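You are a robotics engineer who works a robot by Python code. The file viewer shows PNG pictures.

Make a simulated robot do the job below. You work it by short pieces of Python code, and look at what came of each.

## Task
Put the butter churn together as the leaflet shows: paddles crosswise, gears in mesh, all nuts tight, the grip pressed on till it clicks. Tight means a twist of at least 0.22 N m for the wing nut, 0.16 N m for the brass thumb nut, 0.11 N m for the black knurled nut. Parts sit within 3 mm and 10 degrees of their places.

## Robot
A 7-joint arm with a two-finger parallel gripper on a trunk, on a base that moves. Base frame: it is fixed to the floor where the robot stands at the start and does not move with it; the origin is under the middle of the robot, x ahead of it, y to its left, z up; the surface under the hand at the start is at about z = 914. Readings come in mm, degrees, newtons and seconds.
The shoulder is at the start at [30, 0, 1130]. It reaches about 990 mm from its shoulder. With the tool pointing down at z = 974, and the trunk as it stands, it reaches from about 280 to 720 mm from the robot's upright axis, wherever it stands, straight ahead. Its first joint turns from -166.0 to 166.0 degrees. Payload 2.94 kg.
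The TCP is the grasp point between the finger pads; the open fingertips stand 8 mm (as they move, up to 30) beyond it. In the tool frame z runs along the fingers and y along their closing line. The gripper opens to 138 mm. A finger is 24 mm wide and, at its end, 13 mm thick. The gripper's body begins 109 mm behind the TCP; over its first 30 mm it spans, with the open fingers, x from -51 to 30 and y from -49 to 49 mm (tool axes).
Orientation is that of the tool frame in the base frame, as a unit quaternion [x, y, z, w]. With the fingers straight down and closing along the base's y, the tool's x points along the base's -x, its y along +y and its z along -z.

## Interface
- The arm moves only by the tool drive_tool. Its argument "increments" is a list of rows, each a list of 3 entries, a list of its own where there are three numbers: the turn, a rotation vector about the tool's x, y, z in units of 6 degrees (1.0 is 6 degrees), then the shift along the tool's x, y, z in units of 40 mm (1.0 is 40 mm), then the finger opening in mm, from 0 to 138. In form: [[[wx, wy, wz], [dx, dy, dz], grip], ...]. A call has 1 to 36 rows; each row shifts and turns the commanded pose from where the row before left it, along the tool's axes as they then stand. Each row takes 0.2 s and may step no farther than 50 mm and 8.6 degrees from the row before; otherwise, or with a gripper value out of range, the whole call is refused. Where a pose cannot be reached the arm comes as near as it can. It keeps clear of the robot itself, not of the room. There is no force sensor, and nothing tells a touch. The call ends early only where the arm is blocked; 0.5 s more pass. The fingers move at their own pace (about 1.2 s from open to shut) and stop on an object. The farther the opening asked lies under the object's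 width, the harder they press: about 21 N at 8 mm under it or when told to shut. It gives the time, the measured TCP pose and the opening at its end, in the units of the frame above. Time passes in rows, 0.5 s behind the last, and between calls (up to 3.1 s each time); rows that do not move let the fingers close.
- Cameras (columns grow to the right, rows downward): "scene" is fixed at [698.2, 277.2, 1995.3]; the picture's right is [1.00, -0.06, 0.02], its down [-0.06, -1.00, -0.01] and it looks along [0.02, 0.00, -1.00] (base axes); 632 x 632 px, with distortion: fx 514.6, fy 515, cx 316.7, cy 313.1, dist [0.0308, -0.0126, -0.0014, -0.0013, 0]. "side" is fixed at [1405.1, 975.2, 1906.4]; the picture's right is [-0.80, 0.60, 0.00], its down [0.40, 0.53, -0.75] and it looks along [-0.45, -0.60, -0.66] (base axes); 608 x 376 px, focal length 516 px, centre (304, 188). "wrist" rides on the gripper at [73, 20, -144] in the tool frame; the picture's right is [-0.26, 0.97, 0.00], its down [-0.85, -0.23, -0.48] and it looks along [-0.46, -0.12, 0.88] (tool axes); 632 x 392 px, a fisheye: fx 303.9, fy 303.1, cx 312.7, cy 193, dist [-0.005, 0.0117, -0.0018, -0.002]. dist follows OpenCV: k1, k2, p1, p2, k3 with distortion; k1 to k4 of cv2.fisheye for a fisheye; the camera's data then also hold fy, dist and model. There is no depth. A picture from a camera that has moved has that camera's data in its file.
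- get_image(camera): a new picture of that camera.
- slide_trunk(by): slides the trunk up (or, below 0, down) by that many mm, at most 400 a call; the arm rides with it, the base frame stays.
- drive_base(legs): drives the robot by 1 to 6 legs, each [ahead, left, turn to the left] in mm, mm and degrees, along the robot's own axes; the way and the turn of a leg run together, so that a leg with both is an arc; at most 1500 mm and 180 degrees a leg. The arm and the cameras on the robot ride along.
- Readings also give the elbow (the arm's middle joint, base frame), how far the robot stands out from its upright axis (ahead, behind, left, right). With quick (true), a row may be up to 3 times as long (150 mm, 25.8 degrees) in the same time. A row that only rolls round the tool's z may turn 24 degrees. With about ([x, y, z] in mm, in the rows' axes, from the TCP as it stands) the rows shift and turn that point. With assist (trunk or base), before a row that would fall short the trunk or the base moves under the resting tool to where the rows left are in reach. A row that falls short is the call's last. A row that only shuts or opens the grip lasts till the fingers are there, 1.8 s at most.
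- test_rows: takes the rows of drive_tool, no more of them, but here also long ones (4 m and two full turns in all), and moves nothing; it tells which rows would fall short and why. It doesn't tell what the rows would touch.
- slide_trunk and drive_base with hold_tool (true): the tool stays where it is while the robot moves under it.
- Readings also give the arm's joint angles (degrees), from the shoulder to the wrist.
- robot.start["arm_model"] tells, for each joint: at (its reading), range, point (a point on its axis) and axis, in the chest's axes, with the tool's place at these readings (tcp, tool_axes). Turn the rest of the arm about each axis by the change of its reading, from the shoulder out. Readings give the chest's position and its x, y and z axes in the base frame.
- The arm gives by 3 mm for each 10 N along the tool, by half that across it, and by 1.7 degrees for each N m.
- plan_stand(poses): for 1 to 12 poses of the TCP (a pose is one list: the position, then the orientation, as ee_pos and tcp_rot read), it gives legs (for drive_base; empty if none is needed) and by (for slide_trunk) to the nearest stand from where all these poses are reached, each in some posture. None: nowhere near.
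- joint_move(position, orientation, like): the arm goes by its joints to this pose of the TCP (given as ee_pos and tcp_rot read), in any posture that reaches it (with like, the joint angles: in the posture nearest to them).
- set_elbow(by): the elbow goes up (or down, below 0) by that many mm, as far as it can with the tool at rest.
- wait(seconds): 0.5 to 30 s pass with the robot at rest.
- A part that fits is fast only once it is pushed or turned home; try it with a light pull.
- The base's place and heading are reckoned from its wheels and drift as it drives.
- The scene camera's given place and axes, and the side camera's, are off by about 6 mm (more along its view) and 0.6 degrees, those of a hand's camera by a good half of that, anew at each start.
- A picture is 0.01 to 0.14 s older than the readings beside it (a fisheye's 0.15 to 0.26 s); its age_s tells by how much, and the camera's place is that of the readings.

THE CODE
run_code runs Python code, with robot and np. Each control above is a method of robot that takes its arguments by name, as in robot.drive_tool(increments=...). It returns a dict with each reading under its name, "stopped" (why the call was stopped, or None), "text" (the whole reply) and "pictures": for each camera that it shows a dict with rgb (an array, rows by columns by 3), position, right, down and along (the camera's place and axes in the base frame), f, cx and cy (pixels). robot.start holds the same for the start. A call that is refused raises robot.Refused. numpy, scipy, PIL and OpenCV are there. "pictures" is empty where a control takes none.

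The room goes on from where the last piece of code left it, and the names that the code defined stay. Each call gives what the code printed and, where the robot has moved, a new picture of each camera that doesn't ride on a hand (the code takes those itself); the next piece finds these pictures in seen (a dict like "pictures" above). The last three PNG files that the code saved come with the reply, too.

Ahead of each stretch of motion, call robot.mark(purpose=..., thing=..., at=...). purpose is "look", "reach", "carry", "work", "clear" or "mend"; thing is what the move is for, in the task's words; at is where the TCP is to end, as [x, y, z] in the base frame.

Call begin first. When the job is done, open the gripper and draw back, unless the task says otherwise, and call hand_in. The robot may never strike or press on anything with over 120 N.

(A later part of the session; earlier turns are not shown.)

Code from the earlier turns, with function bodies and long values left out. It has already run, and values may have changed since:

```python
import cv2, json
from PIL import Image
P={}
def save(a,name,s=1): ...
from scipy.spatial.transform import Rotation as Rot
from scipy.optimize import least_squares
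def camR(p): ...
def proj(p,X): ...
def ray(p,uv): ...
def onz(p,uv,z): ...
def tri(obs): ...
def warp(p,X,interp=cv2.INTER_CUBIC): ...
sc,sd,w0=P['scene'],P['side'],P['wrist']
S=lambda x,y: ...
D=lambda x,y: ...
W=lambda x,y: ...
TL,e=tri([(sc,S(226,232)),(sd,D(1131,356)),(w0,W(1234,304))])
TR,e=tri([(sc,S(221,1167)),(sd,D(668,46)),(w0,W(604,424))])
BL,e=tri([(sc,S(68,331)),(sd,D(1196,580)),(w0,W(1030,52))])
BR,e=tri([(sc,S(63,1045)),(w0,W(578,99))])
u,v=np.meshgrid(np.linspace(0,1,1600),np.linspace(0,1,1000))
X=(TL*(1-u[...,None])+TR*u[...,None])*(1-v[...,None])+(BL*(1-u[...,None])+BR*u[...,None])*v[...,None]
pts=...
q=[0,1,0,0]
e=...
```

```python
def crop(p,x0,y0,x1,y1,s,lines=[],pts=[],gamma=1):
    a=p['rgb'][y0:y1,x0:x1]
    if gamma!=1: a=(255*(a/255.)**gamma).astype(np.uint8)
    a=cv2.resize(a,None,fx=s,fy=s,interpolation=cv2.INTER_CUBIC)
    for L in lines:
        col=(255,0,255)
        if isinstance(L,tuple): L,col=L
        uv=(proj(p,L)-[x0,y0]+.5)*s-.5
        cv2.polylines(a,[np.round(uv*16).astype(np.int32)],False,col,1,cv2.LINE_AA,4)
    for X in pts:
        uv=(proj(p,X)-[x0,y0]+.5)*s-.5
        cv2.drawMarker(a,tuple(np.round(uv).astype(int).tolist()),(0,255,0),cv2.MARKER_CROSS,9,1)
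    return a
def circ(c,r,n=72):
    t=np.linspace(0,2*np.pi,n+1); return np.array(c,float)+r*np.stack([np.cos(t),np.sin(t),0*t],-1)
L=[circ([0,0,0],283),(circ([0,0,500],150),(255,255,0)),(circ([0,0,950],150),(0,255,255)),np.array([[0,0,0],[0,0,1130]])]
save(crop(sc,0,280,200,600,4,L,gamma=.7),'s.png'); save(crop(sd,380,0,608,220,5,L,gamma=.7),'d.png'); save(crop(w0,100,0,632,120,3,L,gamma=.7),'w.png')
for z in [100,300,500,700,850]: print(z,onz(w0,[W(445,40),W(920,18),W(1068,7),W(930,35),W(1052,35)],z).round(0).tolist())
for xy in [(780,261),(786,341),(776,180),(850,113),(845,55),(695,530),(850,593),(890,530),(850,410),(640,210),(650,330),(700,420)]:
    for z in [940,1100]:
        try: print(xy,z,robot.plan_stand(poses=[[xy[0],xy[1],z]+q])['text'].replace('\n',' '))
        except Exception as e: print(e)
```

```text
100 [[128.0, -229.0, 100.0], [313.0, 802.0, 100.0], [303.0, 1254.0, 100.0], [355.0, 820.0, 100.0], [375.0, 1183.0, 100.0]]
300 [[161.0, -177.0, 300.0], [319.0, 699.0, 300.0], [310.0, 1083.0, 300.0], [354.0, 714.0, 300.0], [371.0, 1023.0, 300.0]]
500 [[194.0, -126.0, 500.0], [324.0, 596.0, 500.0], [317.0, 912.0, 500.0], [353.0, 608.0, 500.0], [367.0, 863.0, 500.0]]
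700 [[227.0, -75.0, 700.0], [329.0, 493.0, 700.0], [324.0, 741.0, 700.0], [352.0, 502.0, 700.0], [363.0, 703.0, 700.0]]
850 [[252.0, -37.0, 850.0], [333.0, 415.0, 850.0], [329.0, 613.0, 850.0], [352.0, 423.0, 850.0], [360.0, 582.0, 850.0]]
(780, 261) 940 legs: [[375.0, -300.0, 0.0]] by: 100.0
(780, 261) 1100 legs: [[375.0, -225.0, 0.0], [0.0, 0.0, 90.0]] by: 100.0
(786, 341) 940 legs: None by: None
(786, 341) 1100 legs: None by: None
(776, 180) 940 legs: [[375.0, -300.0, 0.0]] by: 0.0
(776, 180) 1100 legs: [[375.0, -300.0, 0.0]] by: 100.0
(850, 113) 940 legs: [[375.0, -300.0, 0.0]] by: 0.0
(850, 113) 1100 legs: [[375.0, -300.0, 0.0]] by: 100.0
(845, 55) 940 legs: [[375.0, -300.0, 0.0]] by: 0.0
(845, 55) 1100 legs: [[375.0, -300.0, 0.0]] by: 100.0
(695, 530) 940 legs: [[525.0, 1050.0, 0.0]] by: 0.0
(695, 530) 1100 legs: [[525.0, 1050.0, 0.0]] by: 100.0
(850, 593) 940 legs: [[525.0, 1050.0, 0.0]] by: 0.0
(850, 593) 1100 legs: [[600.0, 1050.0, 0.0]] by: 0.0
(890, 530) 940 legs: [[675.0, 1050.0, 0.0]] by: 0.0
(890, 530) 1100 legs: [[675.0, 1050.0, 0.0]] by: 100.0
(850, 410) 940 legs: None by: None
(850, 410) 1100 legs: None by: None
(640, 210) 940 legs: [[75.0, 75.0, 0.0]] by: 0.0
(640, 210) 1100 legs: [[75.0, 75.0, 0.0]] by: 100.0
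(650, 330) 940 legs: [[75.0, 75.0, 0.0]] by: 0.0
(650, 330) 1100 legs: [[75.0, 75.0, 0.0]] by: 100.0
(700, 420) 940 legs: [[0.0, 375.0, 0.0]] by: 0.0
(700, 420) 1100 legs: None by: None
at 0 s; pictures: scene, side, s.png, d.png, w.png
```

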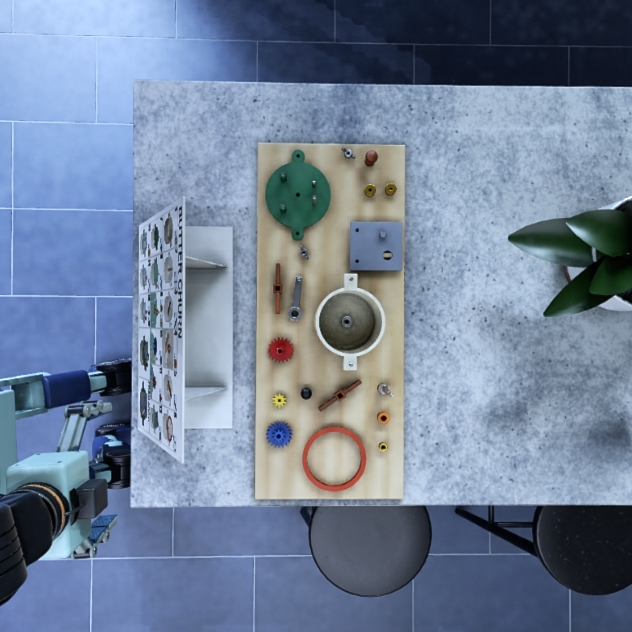

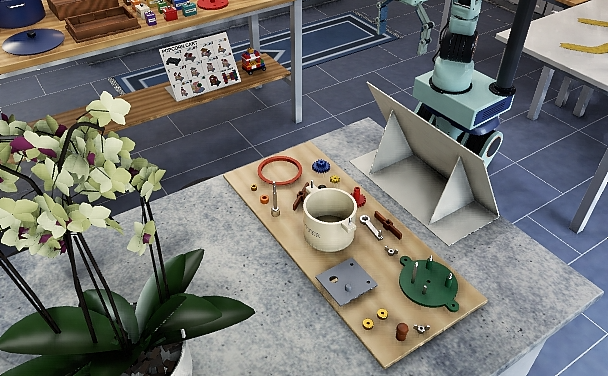

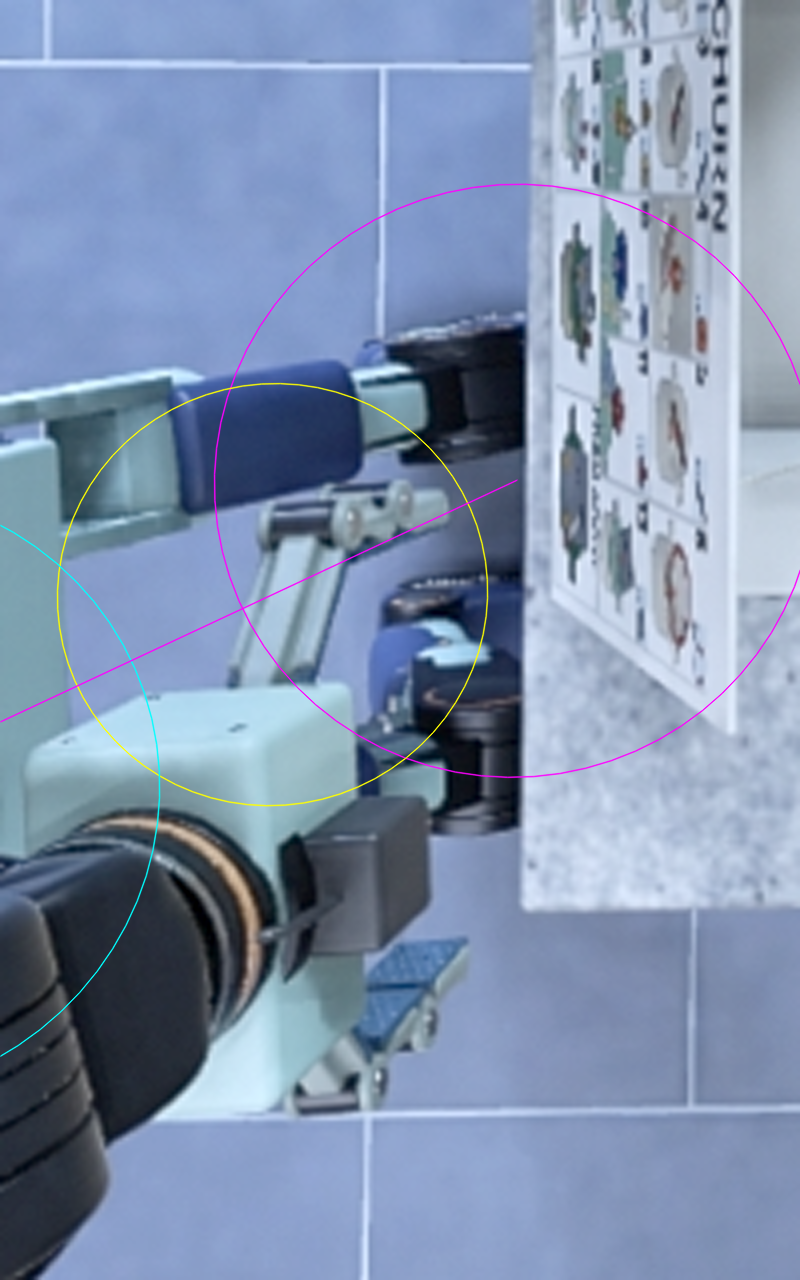

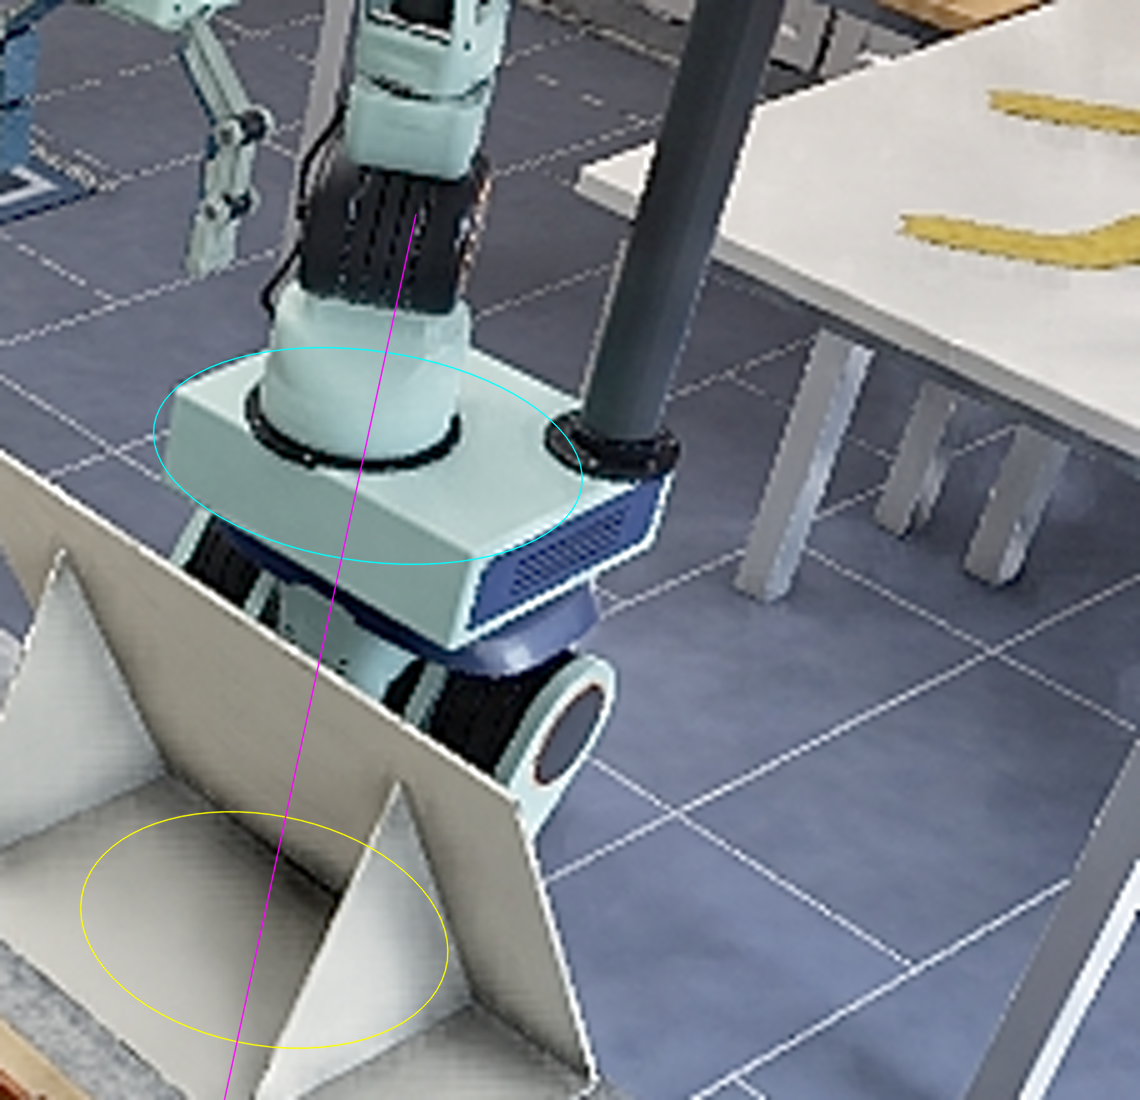

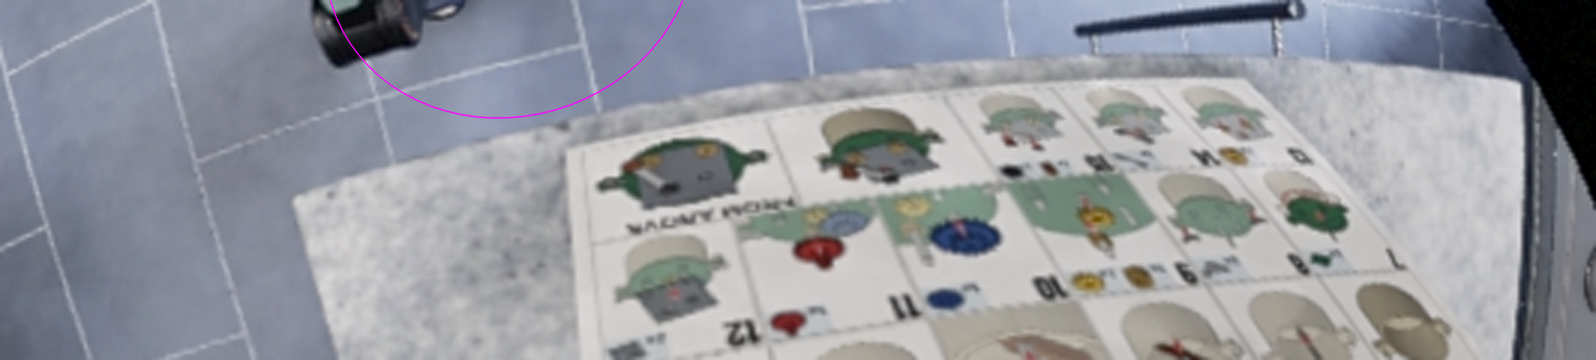

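```python
am=robot.start['arm_model']
AT=np.array(am['at']); RNG=np.array(am['range']); PT=np.array(am['point']); AX=np.array(am['axis']); AX/=np.linalg.norm(AX,axis=1)[:,None]
T0=np.array(am['tcp']); R0=np.array(am['tool_axes']).T
def fk(qd,full=False):
    R=np.eye(3); t=np.zeros(3); pts=[];axs=[]
    for i in range(7):
        pts.append(R@PT[i]+t); axs.append(R@AX[i])
        Ri=Rot.from_rotvec(AX[i]*np.radians(qd[i]-AT[i])).as_matrix()
        t=R@(PT[i]-Ri@PT[i])+t; R=R@Ri
    if full: return R@T0+t,R@R0,np.array(pts),np.array(axs)
    return R@T0+t,R@R0
print(fk(np.zeros(7),True))
for q4 in [2,5,10,15,20,25,30,40,50]:
    p,R,pts,_=fk([0,0,0,q4,0,0,0],True); print(q4,np.linalg.norm(pts[5]-pts[1]))
import time
def probe(x,y,r=640,z=1150):
    ps=[[x+r*np.cos(a),y+r*np.sin(a),z]+q for a in np.radians([0,60,120,-60,-120])]
    o=robot.plan_stand(poses=[[float(v) for v in p] for p in ps]); return o['text'].replace('\n',' ')
t=time.time()
for r in [500,580,620,650]: print(r,probe(-300,0,r),time.time()-t)
```

```text
(array([ 30.1,  -0.1, 982. ]), array([[ 1.,  0.,  0.],
       [-0.,  1., -0.],
       [-0.,  0.,  1.]]), array([[  30. ,    0. , -140. ],
       [  30. ,    0. ,    0. ],
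       [  30. ,   -0.1,  108. ],
       [  64.2,   -0. ,  360. ],
       [  30. ,   -0.1,  472. ],
       [  30. ,   -0.1,  710. ],
       [  30. ,   -0.1,  780. ]]), array([[ 0.,  0., -1.],
       [-0.,  1.,  0.],
       [ 0.,  0.,  1.],
       [-0.,  1.,  0.],
       [ 0., -0.,  1.],
       [ 0.,  1.,  0.],
       [ 0., -0.,  1.]]))
2 711.1001256972487
5 712.3237707402095
10 713.2782582604223
15 712.8752430322405
20 711.1154926648543
25 708.0023589059361
30 703.5417713029891
40 690.6147696355355
50 672.432933079245
500 legs: [[-300.0, 0.0, 0.0]] by: 100.0 0.1435685157775879
580 legs: [[-225.0, 0.0, 0.0]] by: 100.0 0.27620816230773926
620 legs: [[-300.0, 0.0, 0.0]] by: 100.0 0.40682005882263184
650 legs: None by: None 0.5445389747619629
at 0 s; pictures: scene, side
```

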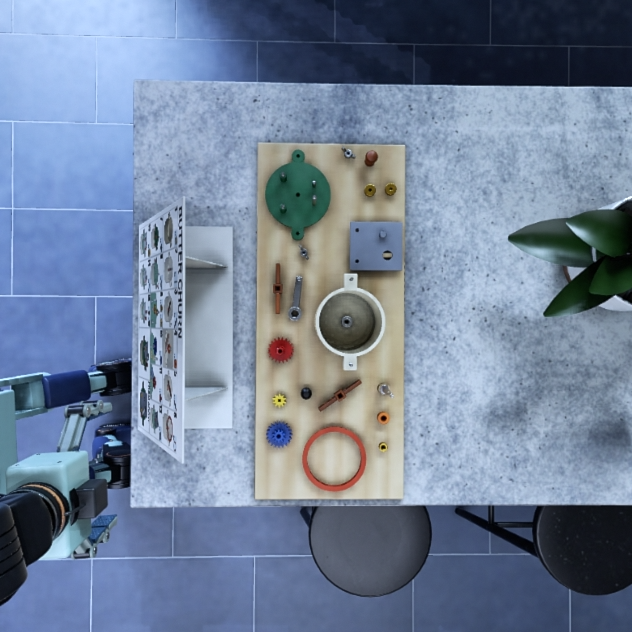

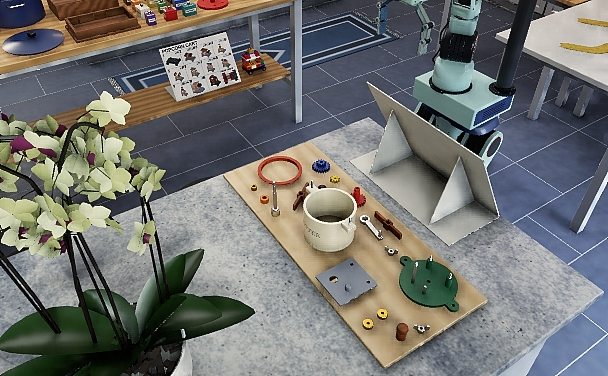

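```python
def probe(x,y,r=625,z=1150):
    ps=[[x+r*np.cos(a),y+r*np.sin(a),z]+q for a in np.radians([0,60,120,-60,-120])]
    o=robot.plan_stand(poses=[[float(v) for v in p] for p in ps]); return o['legs'],o['by']
t=time.time()
xs=list(range(0,826,75))
print('      ',' '.join('%11d'%x for x in xs))
for y in list(range(1125,-526,-75)):
    row=[]
    for x in xs:
        if x>300 and -150<y<975: row.append(''); continue
        l,b=probe(x,y)
        row.append('-' if l is None else ('here' if not l else '%d,%d,%d'%(l[0][0]-x,l[0][1]-y,sum(a[2] for a in l))))
    print('%6d'%y,' '.join('%11s'%r for r in row))
print(time.time()-t)
```

```text
0          75         150         225         300         375         450         525         600         675         750         825
  1125       0,0,0       0,0,0       0,0,0       0,0,0       0,0,0       0,0,0       0,0,0       0,0,0       0,0,0       0,0,0       0,0,0       0,0,0
  1050       0,0,0       0,0,0       0,0,0       0,0,0       0,0,0       0,0,0           -       0,0,0       0,0,0       0,0,0       0,0,0       0,0,0
   975       0,0,0       0,0,0       0,0,0           -           -           -           -           -           -           -           -           -
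   900       0,0,0       0,0,0           -           -           -                                                                                    
   825       0,0,0           -           -           -           -                                                                                    
   750       0,0,0           -           -           -           -                                                                                    
   675       0,0,0           -           -           -           -                                                                                    
   600       0,0,0           -           -           -           -                                                                                    
   525       0,0,0           -           -           -           -                                                                                    
   450       0,0,0           -           -           -           -                                                                                    
   375       0,0,0           -           -           -           -                                                                                    
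   300       0,0,0           -           -           -           -                                                                                    
   225       0,0,0           -           -           -           -                                                                                    
   150       0,0,0           -           -           -           -                                                                                    
    75       0,0,0       0,0,0           -           -           -                                                                                    
     0        here       0,0,0           -           -           -                                                                                    
   -75       0,0,0       0,0,0       0,0,0           -           -                                                                                    
  -150       0,0,0       0,0,0       0,0,0           -           -           -           -           -           -           -           -           -
  -225       0,0,0       0,0,0       0,0,0      0,0,15           -           -           -           -           -           -           -           -
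  -300       0,0,0       0,0,0       0,0,0       0,0,0       0,0,0       0,0,0           -           -           -           -           -           -
  -375       0,0,0       0,0,0       0,0,0       0,0,0       0,0,0           -           -           -           -           -           -           -
  -450       0,0,0       0,0,0       0,0,0       0,0,0       0,0,0           -           -           -           -           -           -           -
  -525       0,0,0       0,0,0       0,0,0       0,0,0       0,0,0           -           -           -           -           -           -           -
29.402379989624023
at 0 s; pictures: scene, side
```

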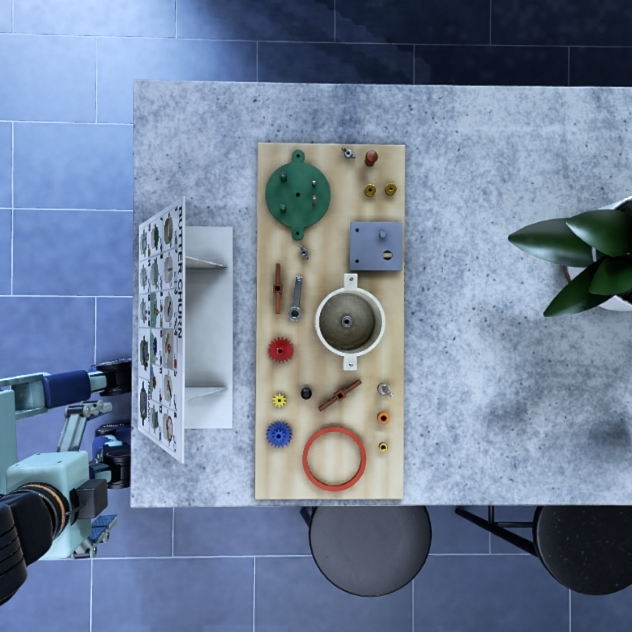

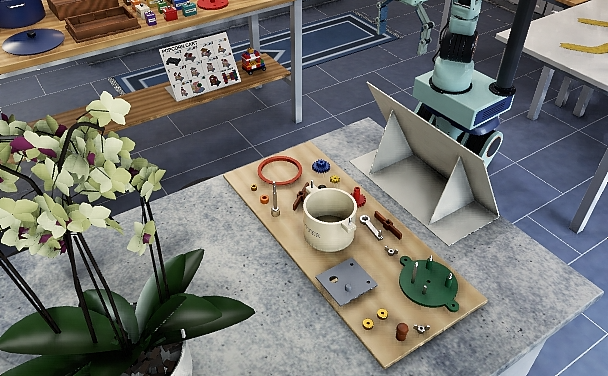

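```python
for d in [660,680,690,700,705,710,712]:
    x=30+np.sqrt(d*d-83**2); z=1130+83-272
    rows=[[[0,0,0],[-(x-420.9)/40,(0-94.7)/40,-(z-1291.8)/40],138]]
    print(d,robot.test_rows(increments=rows)['text'][:300])
def avg(c,n=6):
    ps=[robot.get_image(camera=c)['pictures'][c] for i in range(n)]
    p=dict(ps[-1]); p['rgb']=np.mean([a['rgb'].astype(float) for a in ps],0).round().astype(np.uint8)
    print(c,'noise',np.std(ps[0]['rgb'].astype(float)-ps[1]['rgb']))
    return p
sc=avg('scene');sd=avg('side');w0=avg('wrist')
save(crop(sc,250,135,415,330,7),'s.png'); save(crop(sc,250,310,415,505,7),'s2.png'); save(crop(w0,240,170,570,330,5),'w.png')
```

```text
660 every row is in reach
680 every row is in reach
690 every row is in reach
700 every row is in reach
705 every row is in reach
710 every row is in reach
712 every row is in reach
scene noise 1.1219707835924488
side noise 1.081675304614067
wrist noise 1.0861052108781053
at 0 s; pictures: scene, side, s.png, s2.png, w.png
```

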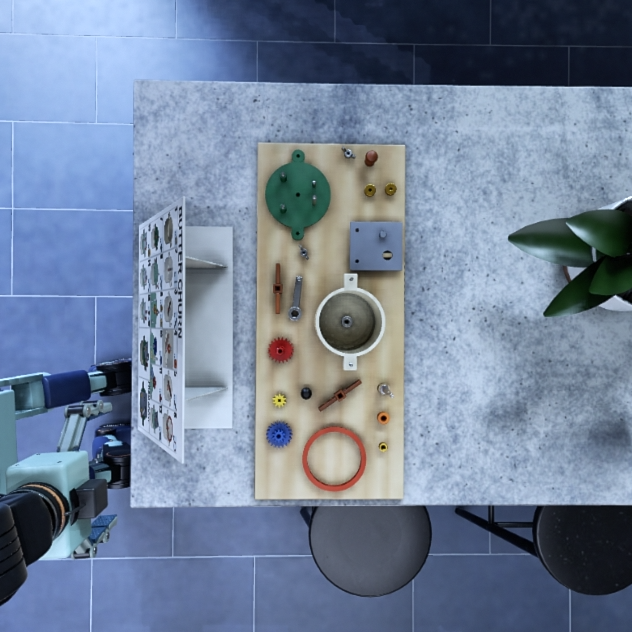

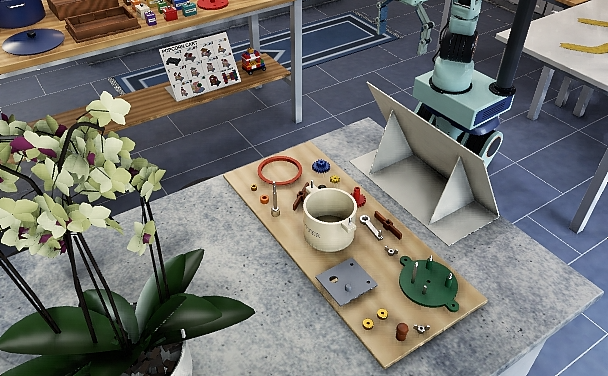

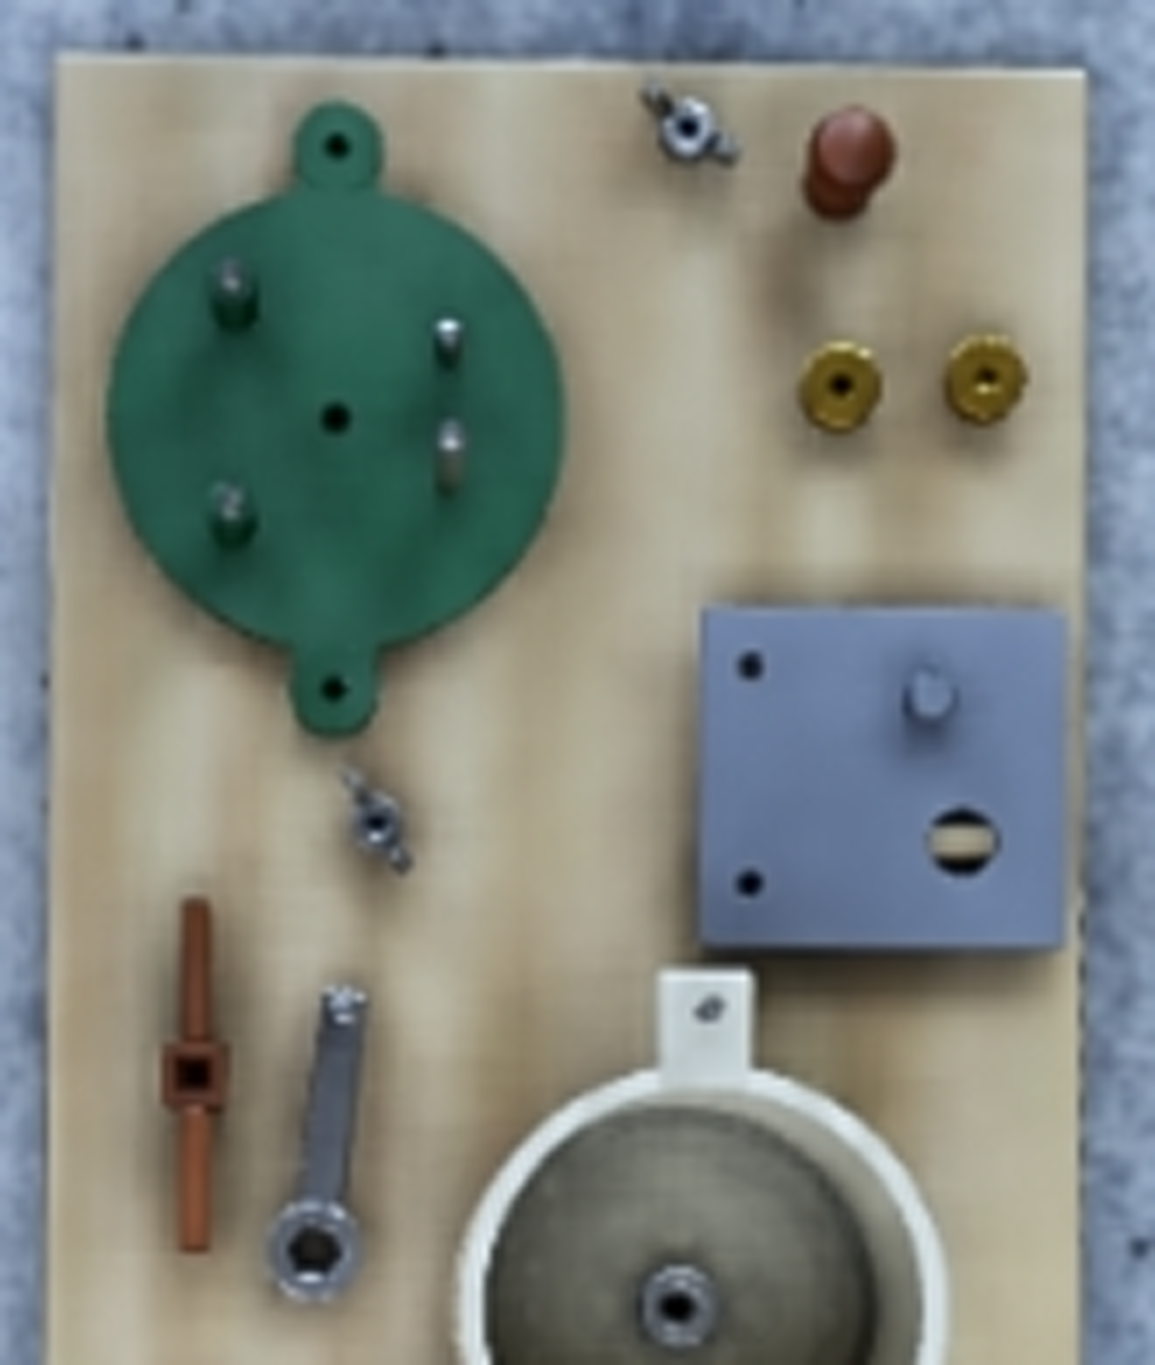

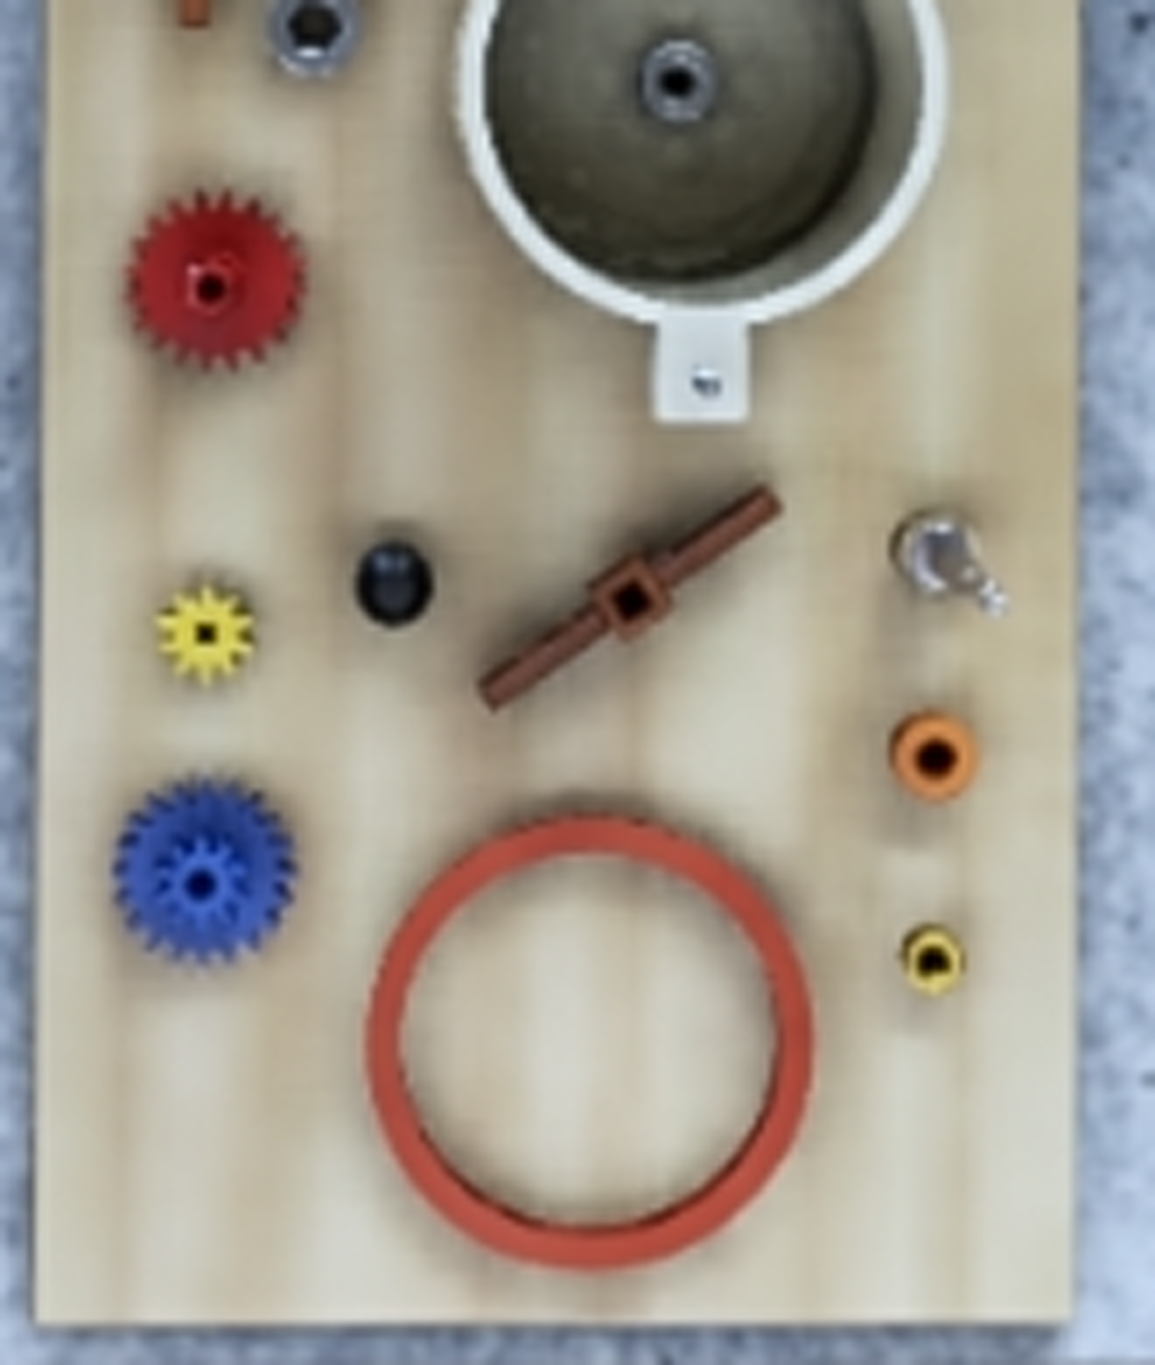

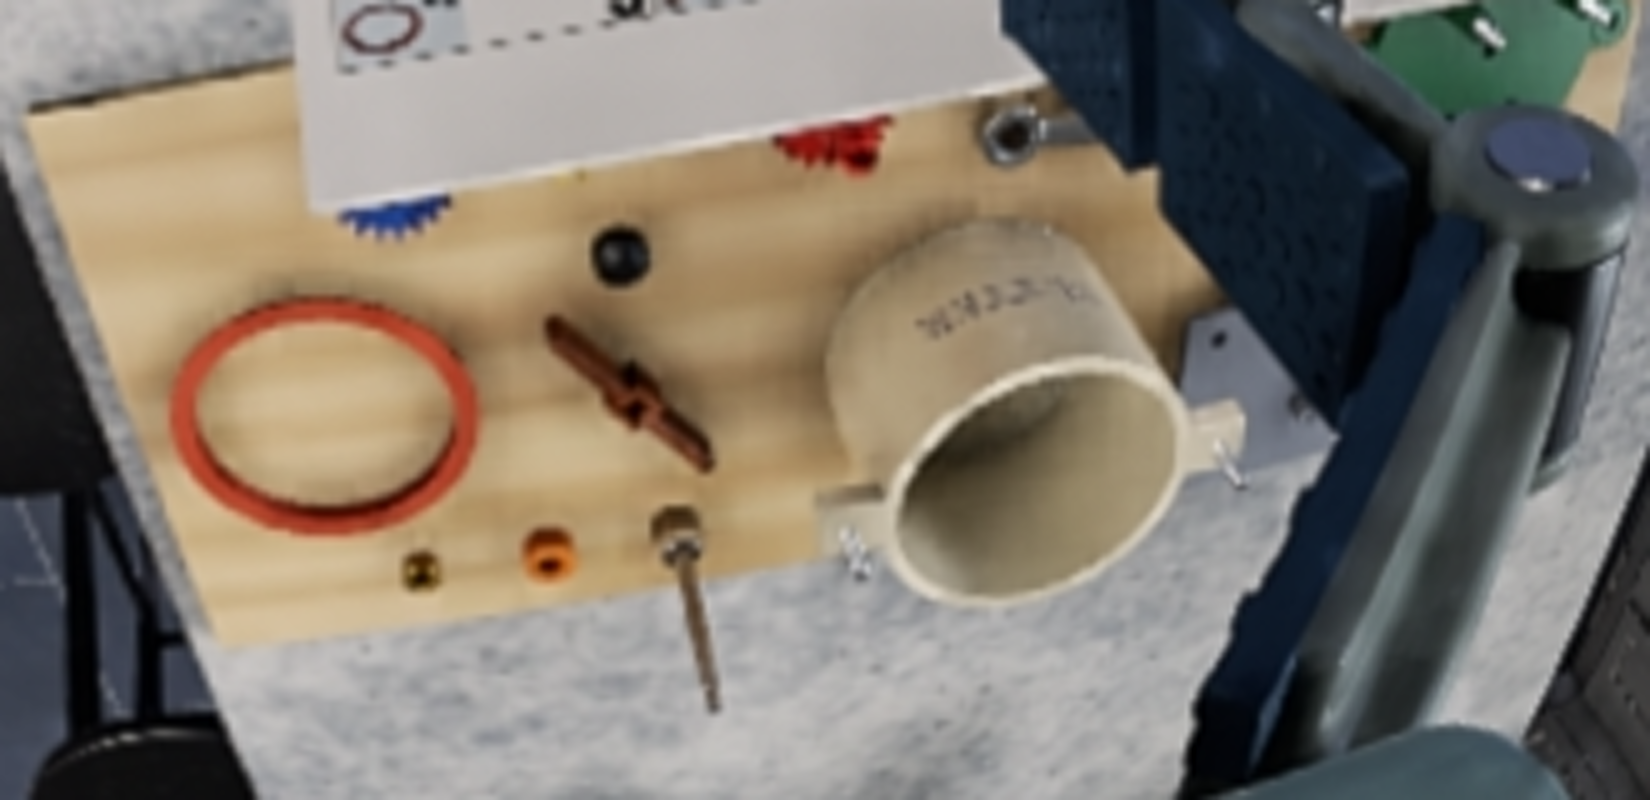

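```python
save(crop(sd,220,135,380,260,9),'d.png'); save(crop(sd,305,200,495,372,7),'d2.png')
```

```text
at 0 s; pictures: d.png, d2.png
```

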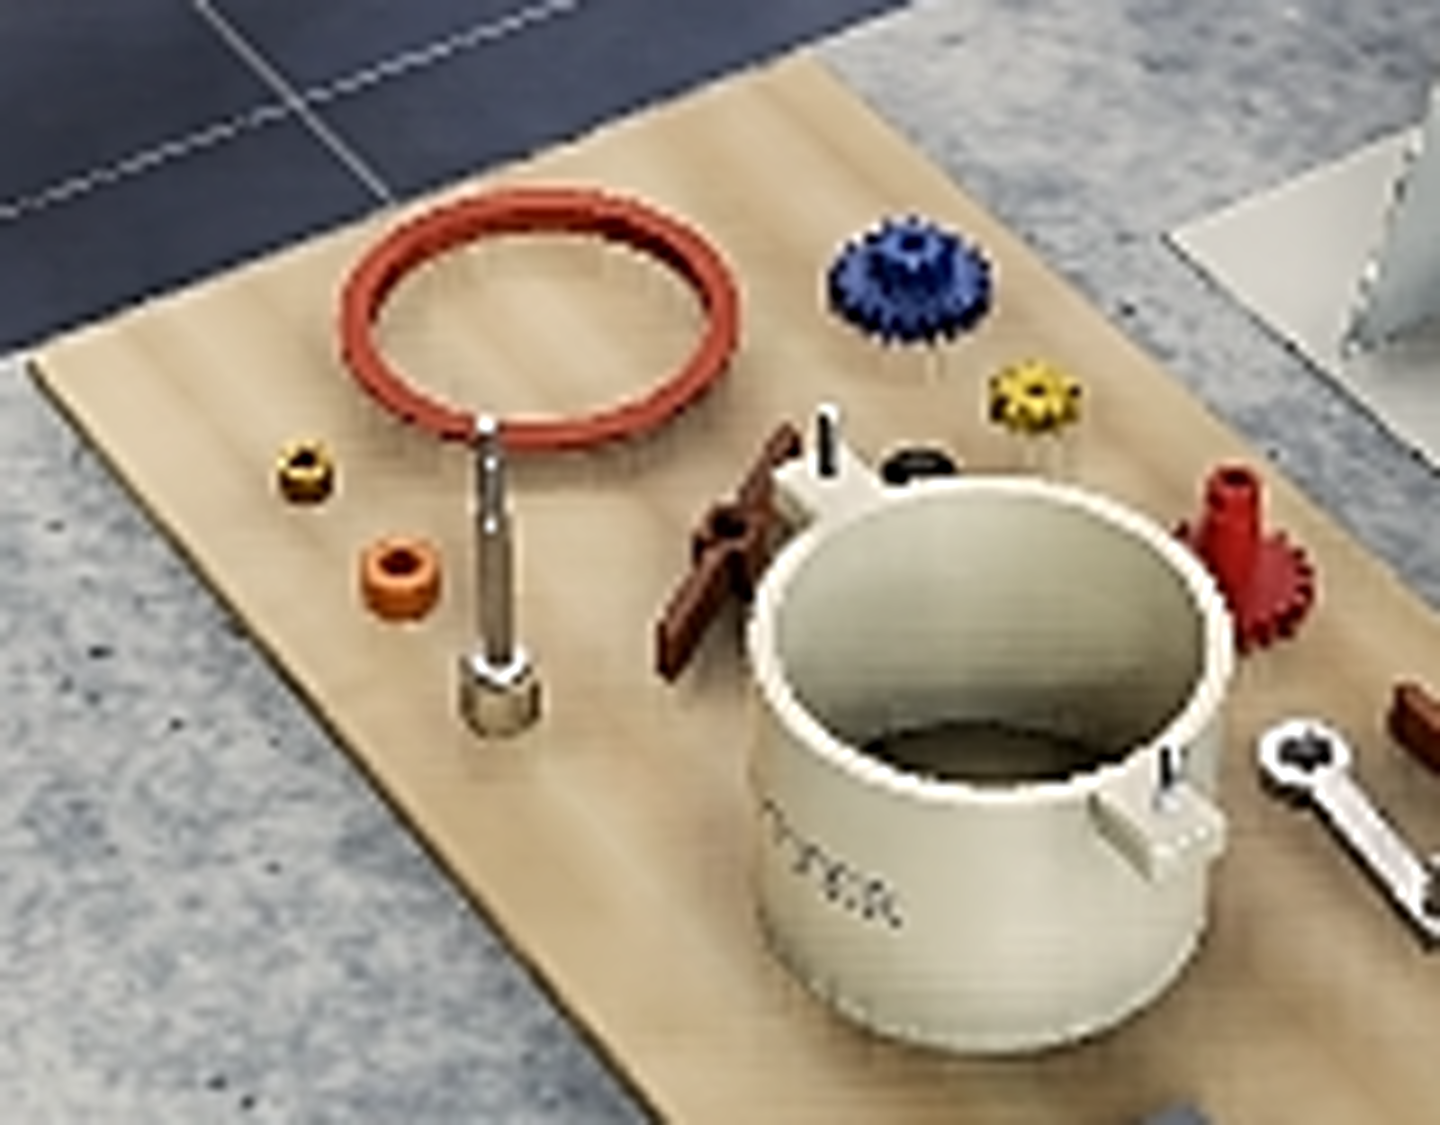

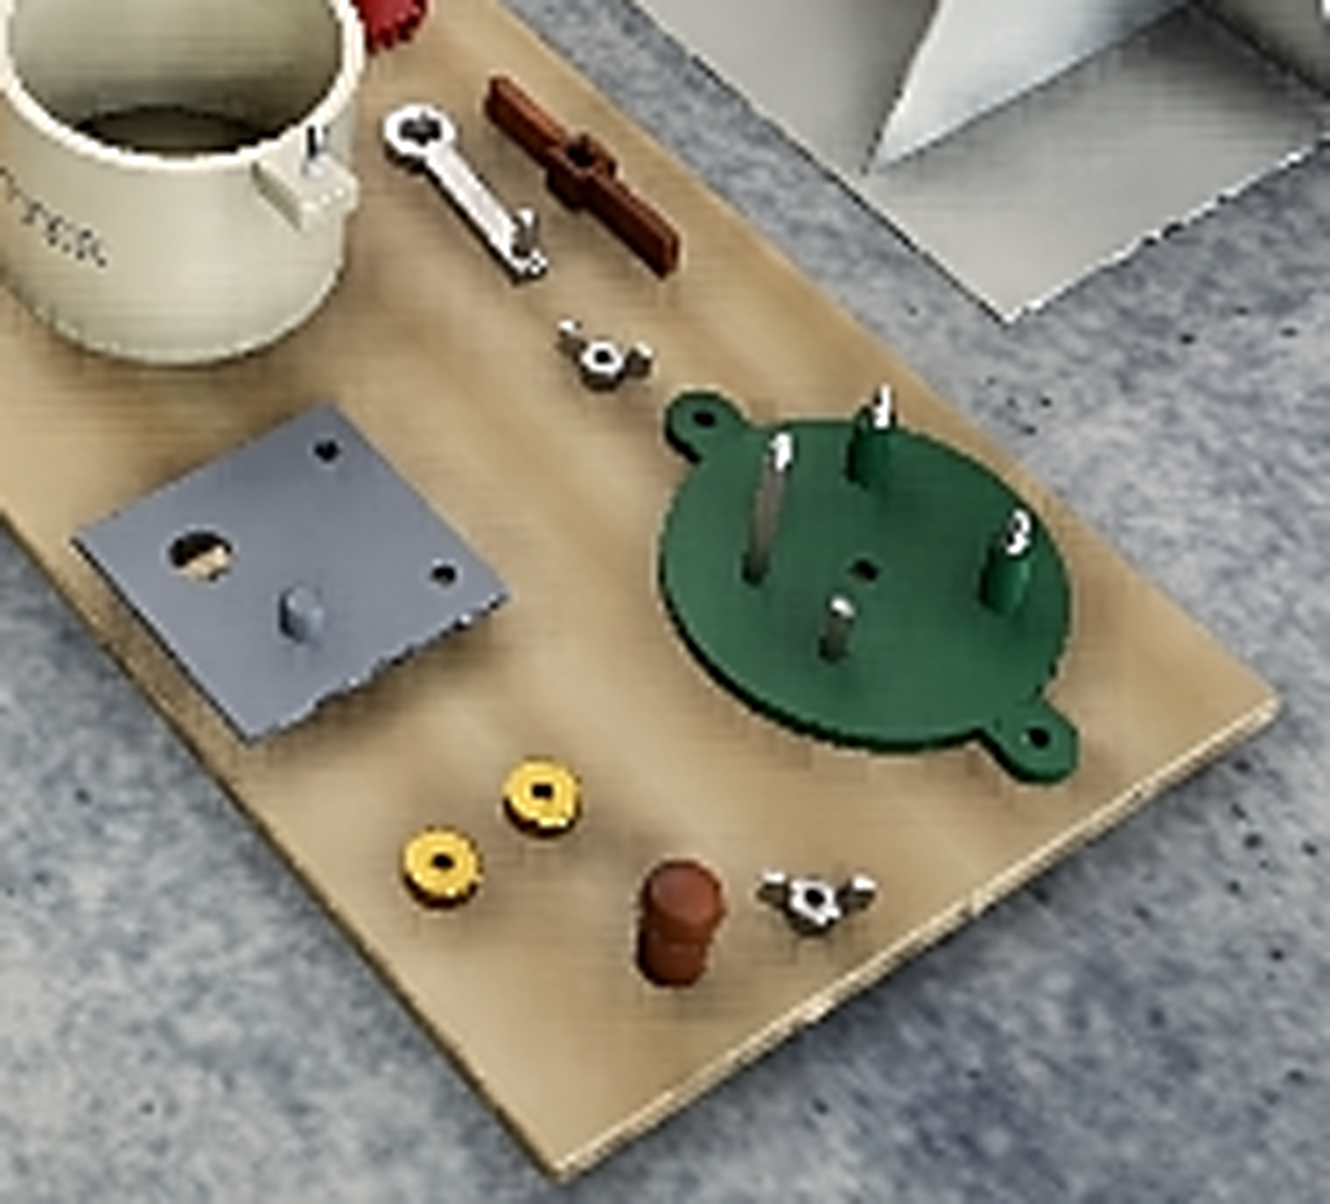

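```python
def C(x0,y0,s): return lambda x,y:np.array([x0+(x+.5)/s-.5,y0+(y+.5)/s-.5])
a,b,c_,d_,e_=C(250,135,7),C(250,310,7),C(220,135,9),C(305,200,7),C(240,170,5)
OB={'sc':dict(bFL=a(57,55),bBL=a(1086,71),lidL=a(337,146),lidC=a(335,418),lidR=a(333,689),tall=a(451,436),short=a(448,330),postL=a(230,275),postR=a(229,497),wing2=a(688,127),wing1=a(376,823),brass1=a(842,384),brass2=a(987,377),plL=a(750,666),plR=a(750,883),plBig=a(962,842),pFL=a(702,606),pBL=a(1063,610),pFR=a(701,946),pBR=a(1062,947),crank=a(313,1251),padB=a(194,1073),studL=a(710,1007),grip=a(854,148),red=b(210,287),yellow=b(206,633),blue=b(200,884),padA=b(632,599),orange=b(936,757),bush=b(933,961),shaft=b(996,603),studR=b(708,384),bFR=b(35,1323),bBR=b(1072,1323),tFL=np.array([134.3,79.3]),tFR=np.array([130.3,506.8]),lTL=S(226,232),lTR=S(221,1167),lBL=S(68,331)),
'sd':dict(bFR=c_(812,52),bBR=c_(28,364),blue=c_(912,241),yellow=c_(1036,389),bush=c_(306,462),orange=c_(400,562),shaft=c_(486,420),padA=c_(728,524),studR=c_(826,408),red=c_(1234,479),crank=c_(1306,748),lidR=d_(705,419),lidC=d_(865,570),lidL=d_(1037,737),tall=d_(783,440),short=d_(842,604),postR=d_(884,392),postL=d_(1020,518),wing1=d_(603,357),wing2=d_(815,898),brass1=d_(542,791),brass2=d_(442,861),plR=d_(326,450),plL=d_(443,573),plBig=d_(201,555),pFR=d_(328,403),pFL=d_(510,596),pBR=d_(74,541),pBL=d_(251,742),padB=d_(581,154),bFL=d_(1279,701),bBL=d_(560,1168),grip=d_(682,888),tFL=np.array([603.6,292]),tFR=np.array([368,116.6]),lTL=D(1131,356),lTR=D(668,46),lBL=D(1196,580)),
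'w0':dict(bFR=e_(27,112),bBR=e_(220,648),bush=e_(422,572),orange=e_(549,564),padA=e_(638,407),shaft=e_(714,708),studR=e_(862,574),studL=e_(1241,484),red=e_(862,158),crank=e_(1013,132),plR=e_(1219,339),tFR=W(397,131),tFL=W(1214,54),lTL=W(1234,304),lTR=W(604,424),lBL=W(1030,52))}
def adj(p,d):
    p=dict(p); R=camR(p)@Rot.from_rotvec(np.radians(d[3:6])).as_matrix().T
    p['right'],p['down'],p['along']=R; p['position']=p['position']+d[:3]; return p
cams={'sc':sc,'sd':sd,'w0':w0}; names=list(OB['sc'])
X0=np.array([tri([(cams[c],OB[c][n]) for c in OB if n in OB[c]])[0] for n in names])
def res(x):
    X=dict(zip(names,x[18:].reshape(-1,3))); r=[]
    for i,c in enumerate(OB):
        d=x[6*i:6*i+6]; p=adj(cams[c],d); k=.55 if c=='w0' else 1
        r+=list(d[:3]/(4*k))+list(d[3:]/(.4*k))
        r+=list(((proj(p,np.array([X[n] for n in OB[c]]))-np.array(list(OB[c].values())))/.35).ravel())
    zb=np.array([X[n][2] for n in['bFL','bFR','bBL','bBR']]); r+=list((zb-zb.mean())/.5)
    r+=[(X['tFL'][2]-914)/2,(X['tFR'][2]-914)/2,(X['tFL'][2]-X['tFR'][2])/.5,(X['lTL'][2]-X['lTR'][2])/.5]
    return np.array(r)
o=least_squares(res,np.r_[np.zeros(18),X0.ravel()],loss='soft_l1')
print(o.cost,np.round(o.x[:18].reshape(3,6),2).tolist())
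X1=dict(zip(names,o.x[18:].reshape(-1,3)))
for n in names: print(n,X1[n])
dsc,dsd=o.x[:6],o.x[6:12]
scA,sdA=adj(sc,dsc),adj(sd,dsd)
print('edge',onz(scA,[[130.3,506.8],[300,506],[631,505.3]],914))
for z in [600,650,700]: print('stool',z,onz(scA,[[370.5,534.5],[309,534.5]],z))
print('stool foot',onz(scA,[[301,509]],0))
```

```text
27.766610896084327 [[0.49, -5.7, 6.44, 0.65, -0.48, 0.21], [-0.69, -2.91, -1.92, 0.21, 0.16, 0.07], [0.06, 2.69, 0.65, -0.33, 0.11, 0.09]]
bFL [627.3 651.1 926. ]
bBL [934.4 631.  926.2]
lidL [709.  616.7 935.3]
lidC [703.5 536.5 935.6]
lidR [698.2 456.5 934.9]
tall [ 734.7  513.5 1002.8]
short [737.8 553.5 961.2]
postL [675.5 569.3 974.6]
postR [671.6 505.8 976. ]
wing2 [813.  616.4 938.2]
wing1 [708.6 415.7 937.8]
brass1 [854.1 537.7 939.6]
brass2 [897.2 537.7 939.4]
plL [821.7 455.4 941.5]
plR [818.1 391.1 941.4]
plBig [881.4 400.3 940.6]
pFL [808.8 474.5 938.8]
pBL [915.9 467.5 939. ]
pFR [802.3 374.1 939.3]
pBR [910.  367.8 937. ]
crank [682.2 290.4 937.2]
padB [651.3 344.1 948. ]
studL [ 793.   346.5 1052.3]
grip [858.2 599.5 963.9]
red [650.3 217.6 976.4]
yellow [640.9 114.4 936.9]
blue [636.1  44.1 950.6]
padA [766.2 117.9 947.6]
orange [853.4  64.7 941.2]
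bush [849.    4.6 936.3]
shaft [ 857.4  124.2 1041.3]
studR [ 783.5  187.8 1051.8]
bFR [578.6 -85.8 926.1]
bBR [ 886.2 -107.2  926. ]
tFL [377.6 798.3 913.4]
tFR [322.5 -88.6 913.6]
lTL [ 523.9  481.2 1182.9]
lTR [ 498.6   62.7 1182.7]
lBL [372.8 490.9 924.6]
edge [[ 322.   -88.6  914. ]
 [ 671.3 -112.3  914. ]
 [1370.7 -156.4  914. ]]
stool 600 [[ 849.1 -312.   600. ]
 [ 683.3 -300.4  600. ]]
stool 650 [[ 843.7 -291.2  650. ]
 [ 683.9 -280.   650. ]]
stool 700 [[ 838.4 -270.4  700. ]
 [ 684.4 -259.6  700. ]]
stool foot [[ 651.5 -446.4    0. ]]
at 0 s; pictures: none, as the robot has not moved
```

```python
def arc(dx,dy,th):
    t=np.radians(th)
    if abs(t)<1e-6: return [float(dx),float(dy),0.]
    V=np.array([[np.sin(t),-(1-np.cos(t))],[1-np.cos(t),np.sin(t)]])/t
    a=np.linalg.solve(V,[dx,dy]); return [float(a[0]),float(a[1]),float(th)]
robot.mark(purpose='reach',thing='shaft',at=[857,124,1025])
r=robot.slide_trunk(by=100); print(r['text'])
r=robot.drive_base(legs=[arc(290,-240,86.4)]); print(r['text'])
w1=robot.get_image(camera='wrist')['pictures']['wrist']; r1=r
save(w1['rgb'],'w.png',2)
```

```text
clock: 1.8
ee_pos: [422.3, 95.1, 1391.9]
tcp_rot: [0.0, 1.0, 0.0, 0.0]
finger_gap: 138.1
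joint angles: [-30.6, 4.3, -18.5, 78.8, 1.4, 97.1, 12.3]
elbow: [86.9, 22.6, 1587.7]
trunk travel left (down, up): [-450.0, 4.0]
robot x, y, heading: [1.5, -0.5, -0.1]
stands out: [473.0, 283.0, 283.0, 283.0]
chest position: [0.1, -0.5, 1229.6]
chest axes: [[1.0, 0.0, 0.0], [0.0, 1.0, -0.0001], [0.0, 0.0001, 1.0]]
clock: 6.1
ee_pos: [220.7, 185.4, 1390.3]
tcp_rot: [-0.688, 0.726, 0.0, 0.0]
finger_gap: 138.1
joint angles: [-30.6, 4.3, -18.5, 78.7, 1.4, 97.2, 12.3]
elbow: [278.2, -153.5, 1585.9]
trunk travel left (down, up): [-450.0, 3.0]
robot x, y, heading: [290.0, -243.5, 87.0]
stands out: [473.0, 283.0, 283.0, 283.0]
chest position: [293.0, -240.1, 1230.5]
chest axes: [[0.0546, 0.9985, 0.0001], [-0.9985, 0.0546, -0.0002], [-0.0002, 0.0, 1.0]]
cut short: leg 1
at 6 s; pictures: scene, side, w.png
```

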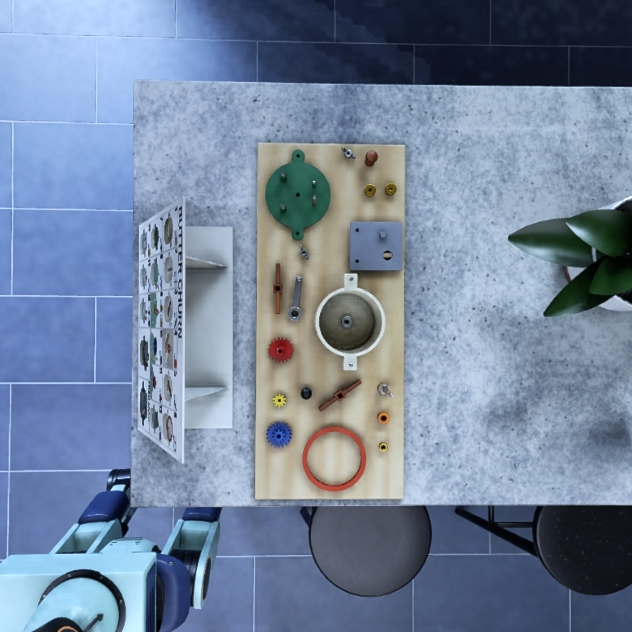

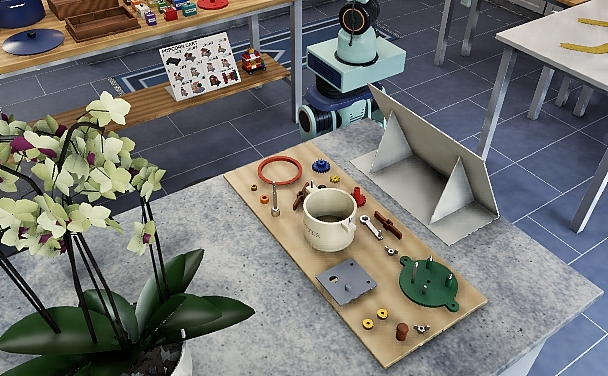

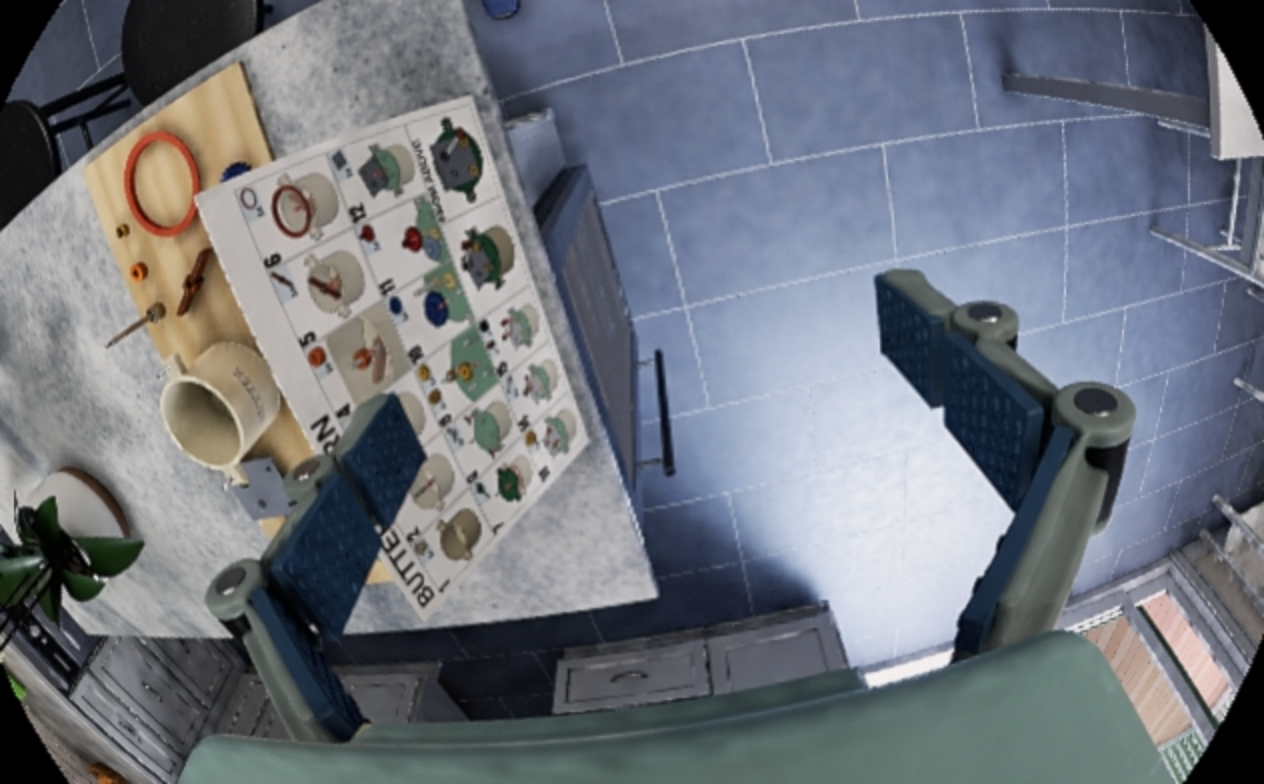

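```python
print(r1['stopped'],{k:v for k,v in r1.items() if k not in('text','pictures')}.keys())
save(crop(w1,20,10,180,270,5),'w.png'); save(crop(w1,220,0,380,310,4,gamma=.7),'w2.png')
save(crop(seen['scene'],0,430,330,632,4,gamma=.8) if False else crop(robot.get_image(camera='scene')['pictures']['scene'],0,430,330,632,4,gamma=.8),'s.png')
```

```text
None dict_keys(['stopped', 'clock', 'ee_pos', 'tcp_rot', 'finger_gap', 'joint angles', 'elbow', 'trunk travel left (down, up)', 'robot x, y, heading', 'stands out', 'chest position', 'chest axes', 'cut short'])
at 6 s; pictures: w.png, w2.png, s.png
```

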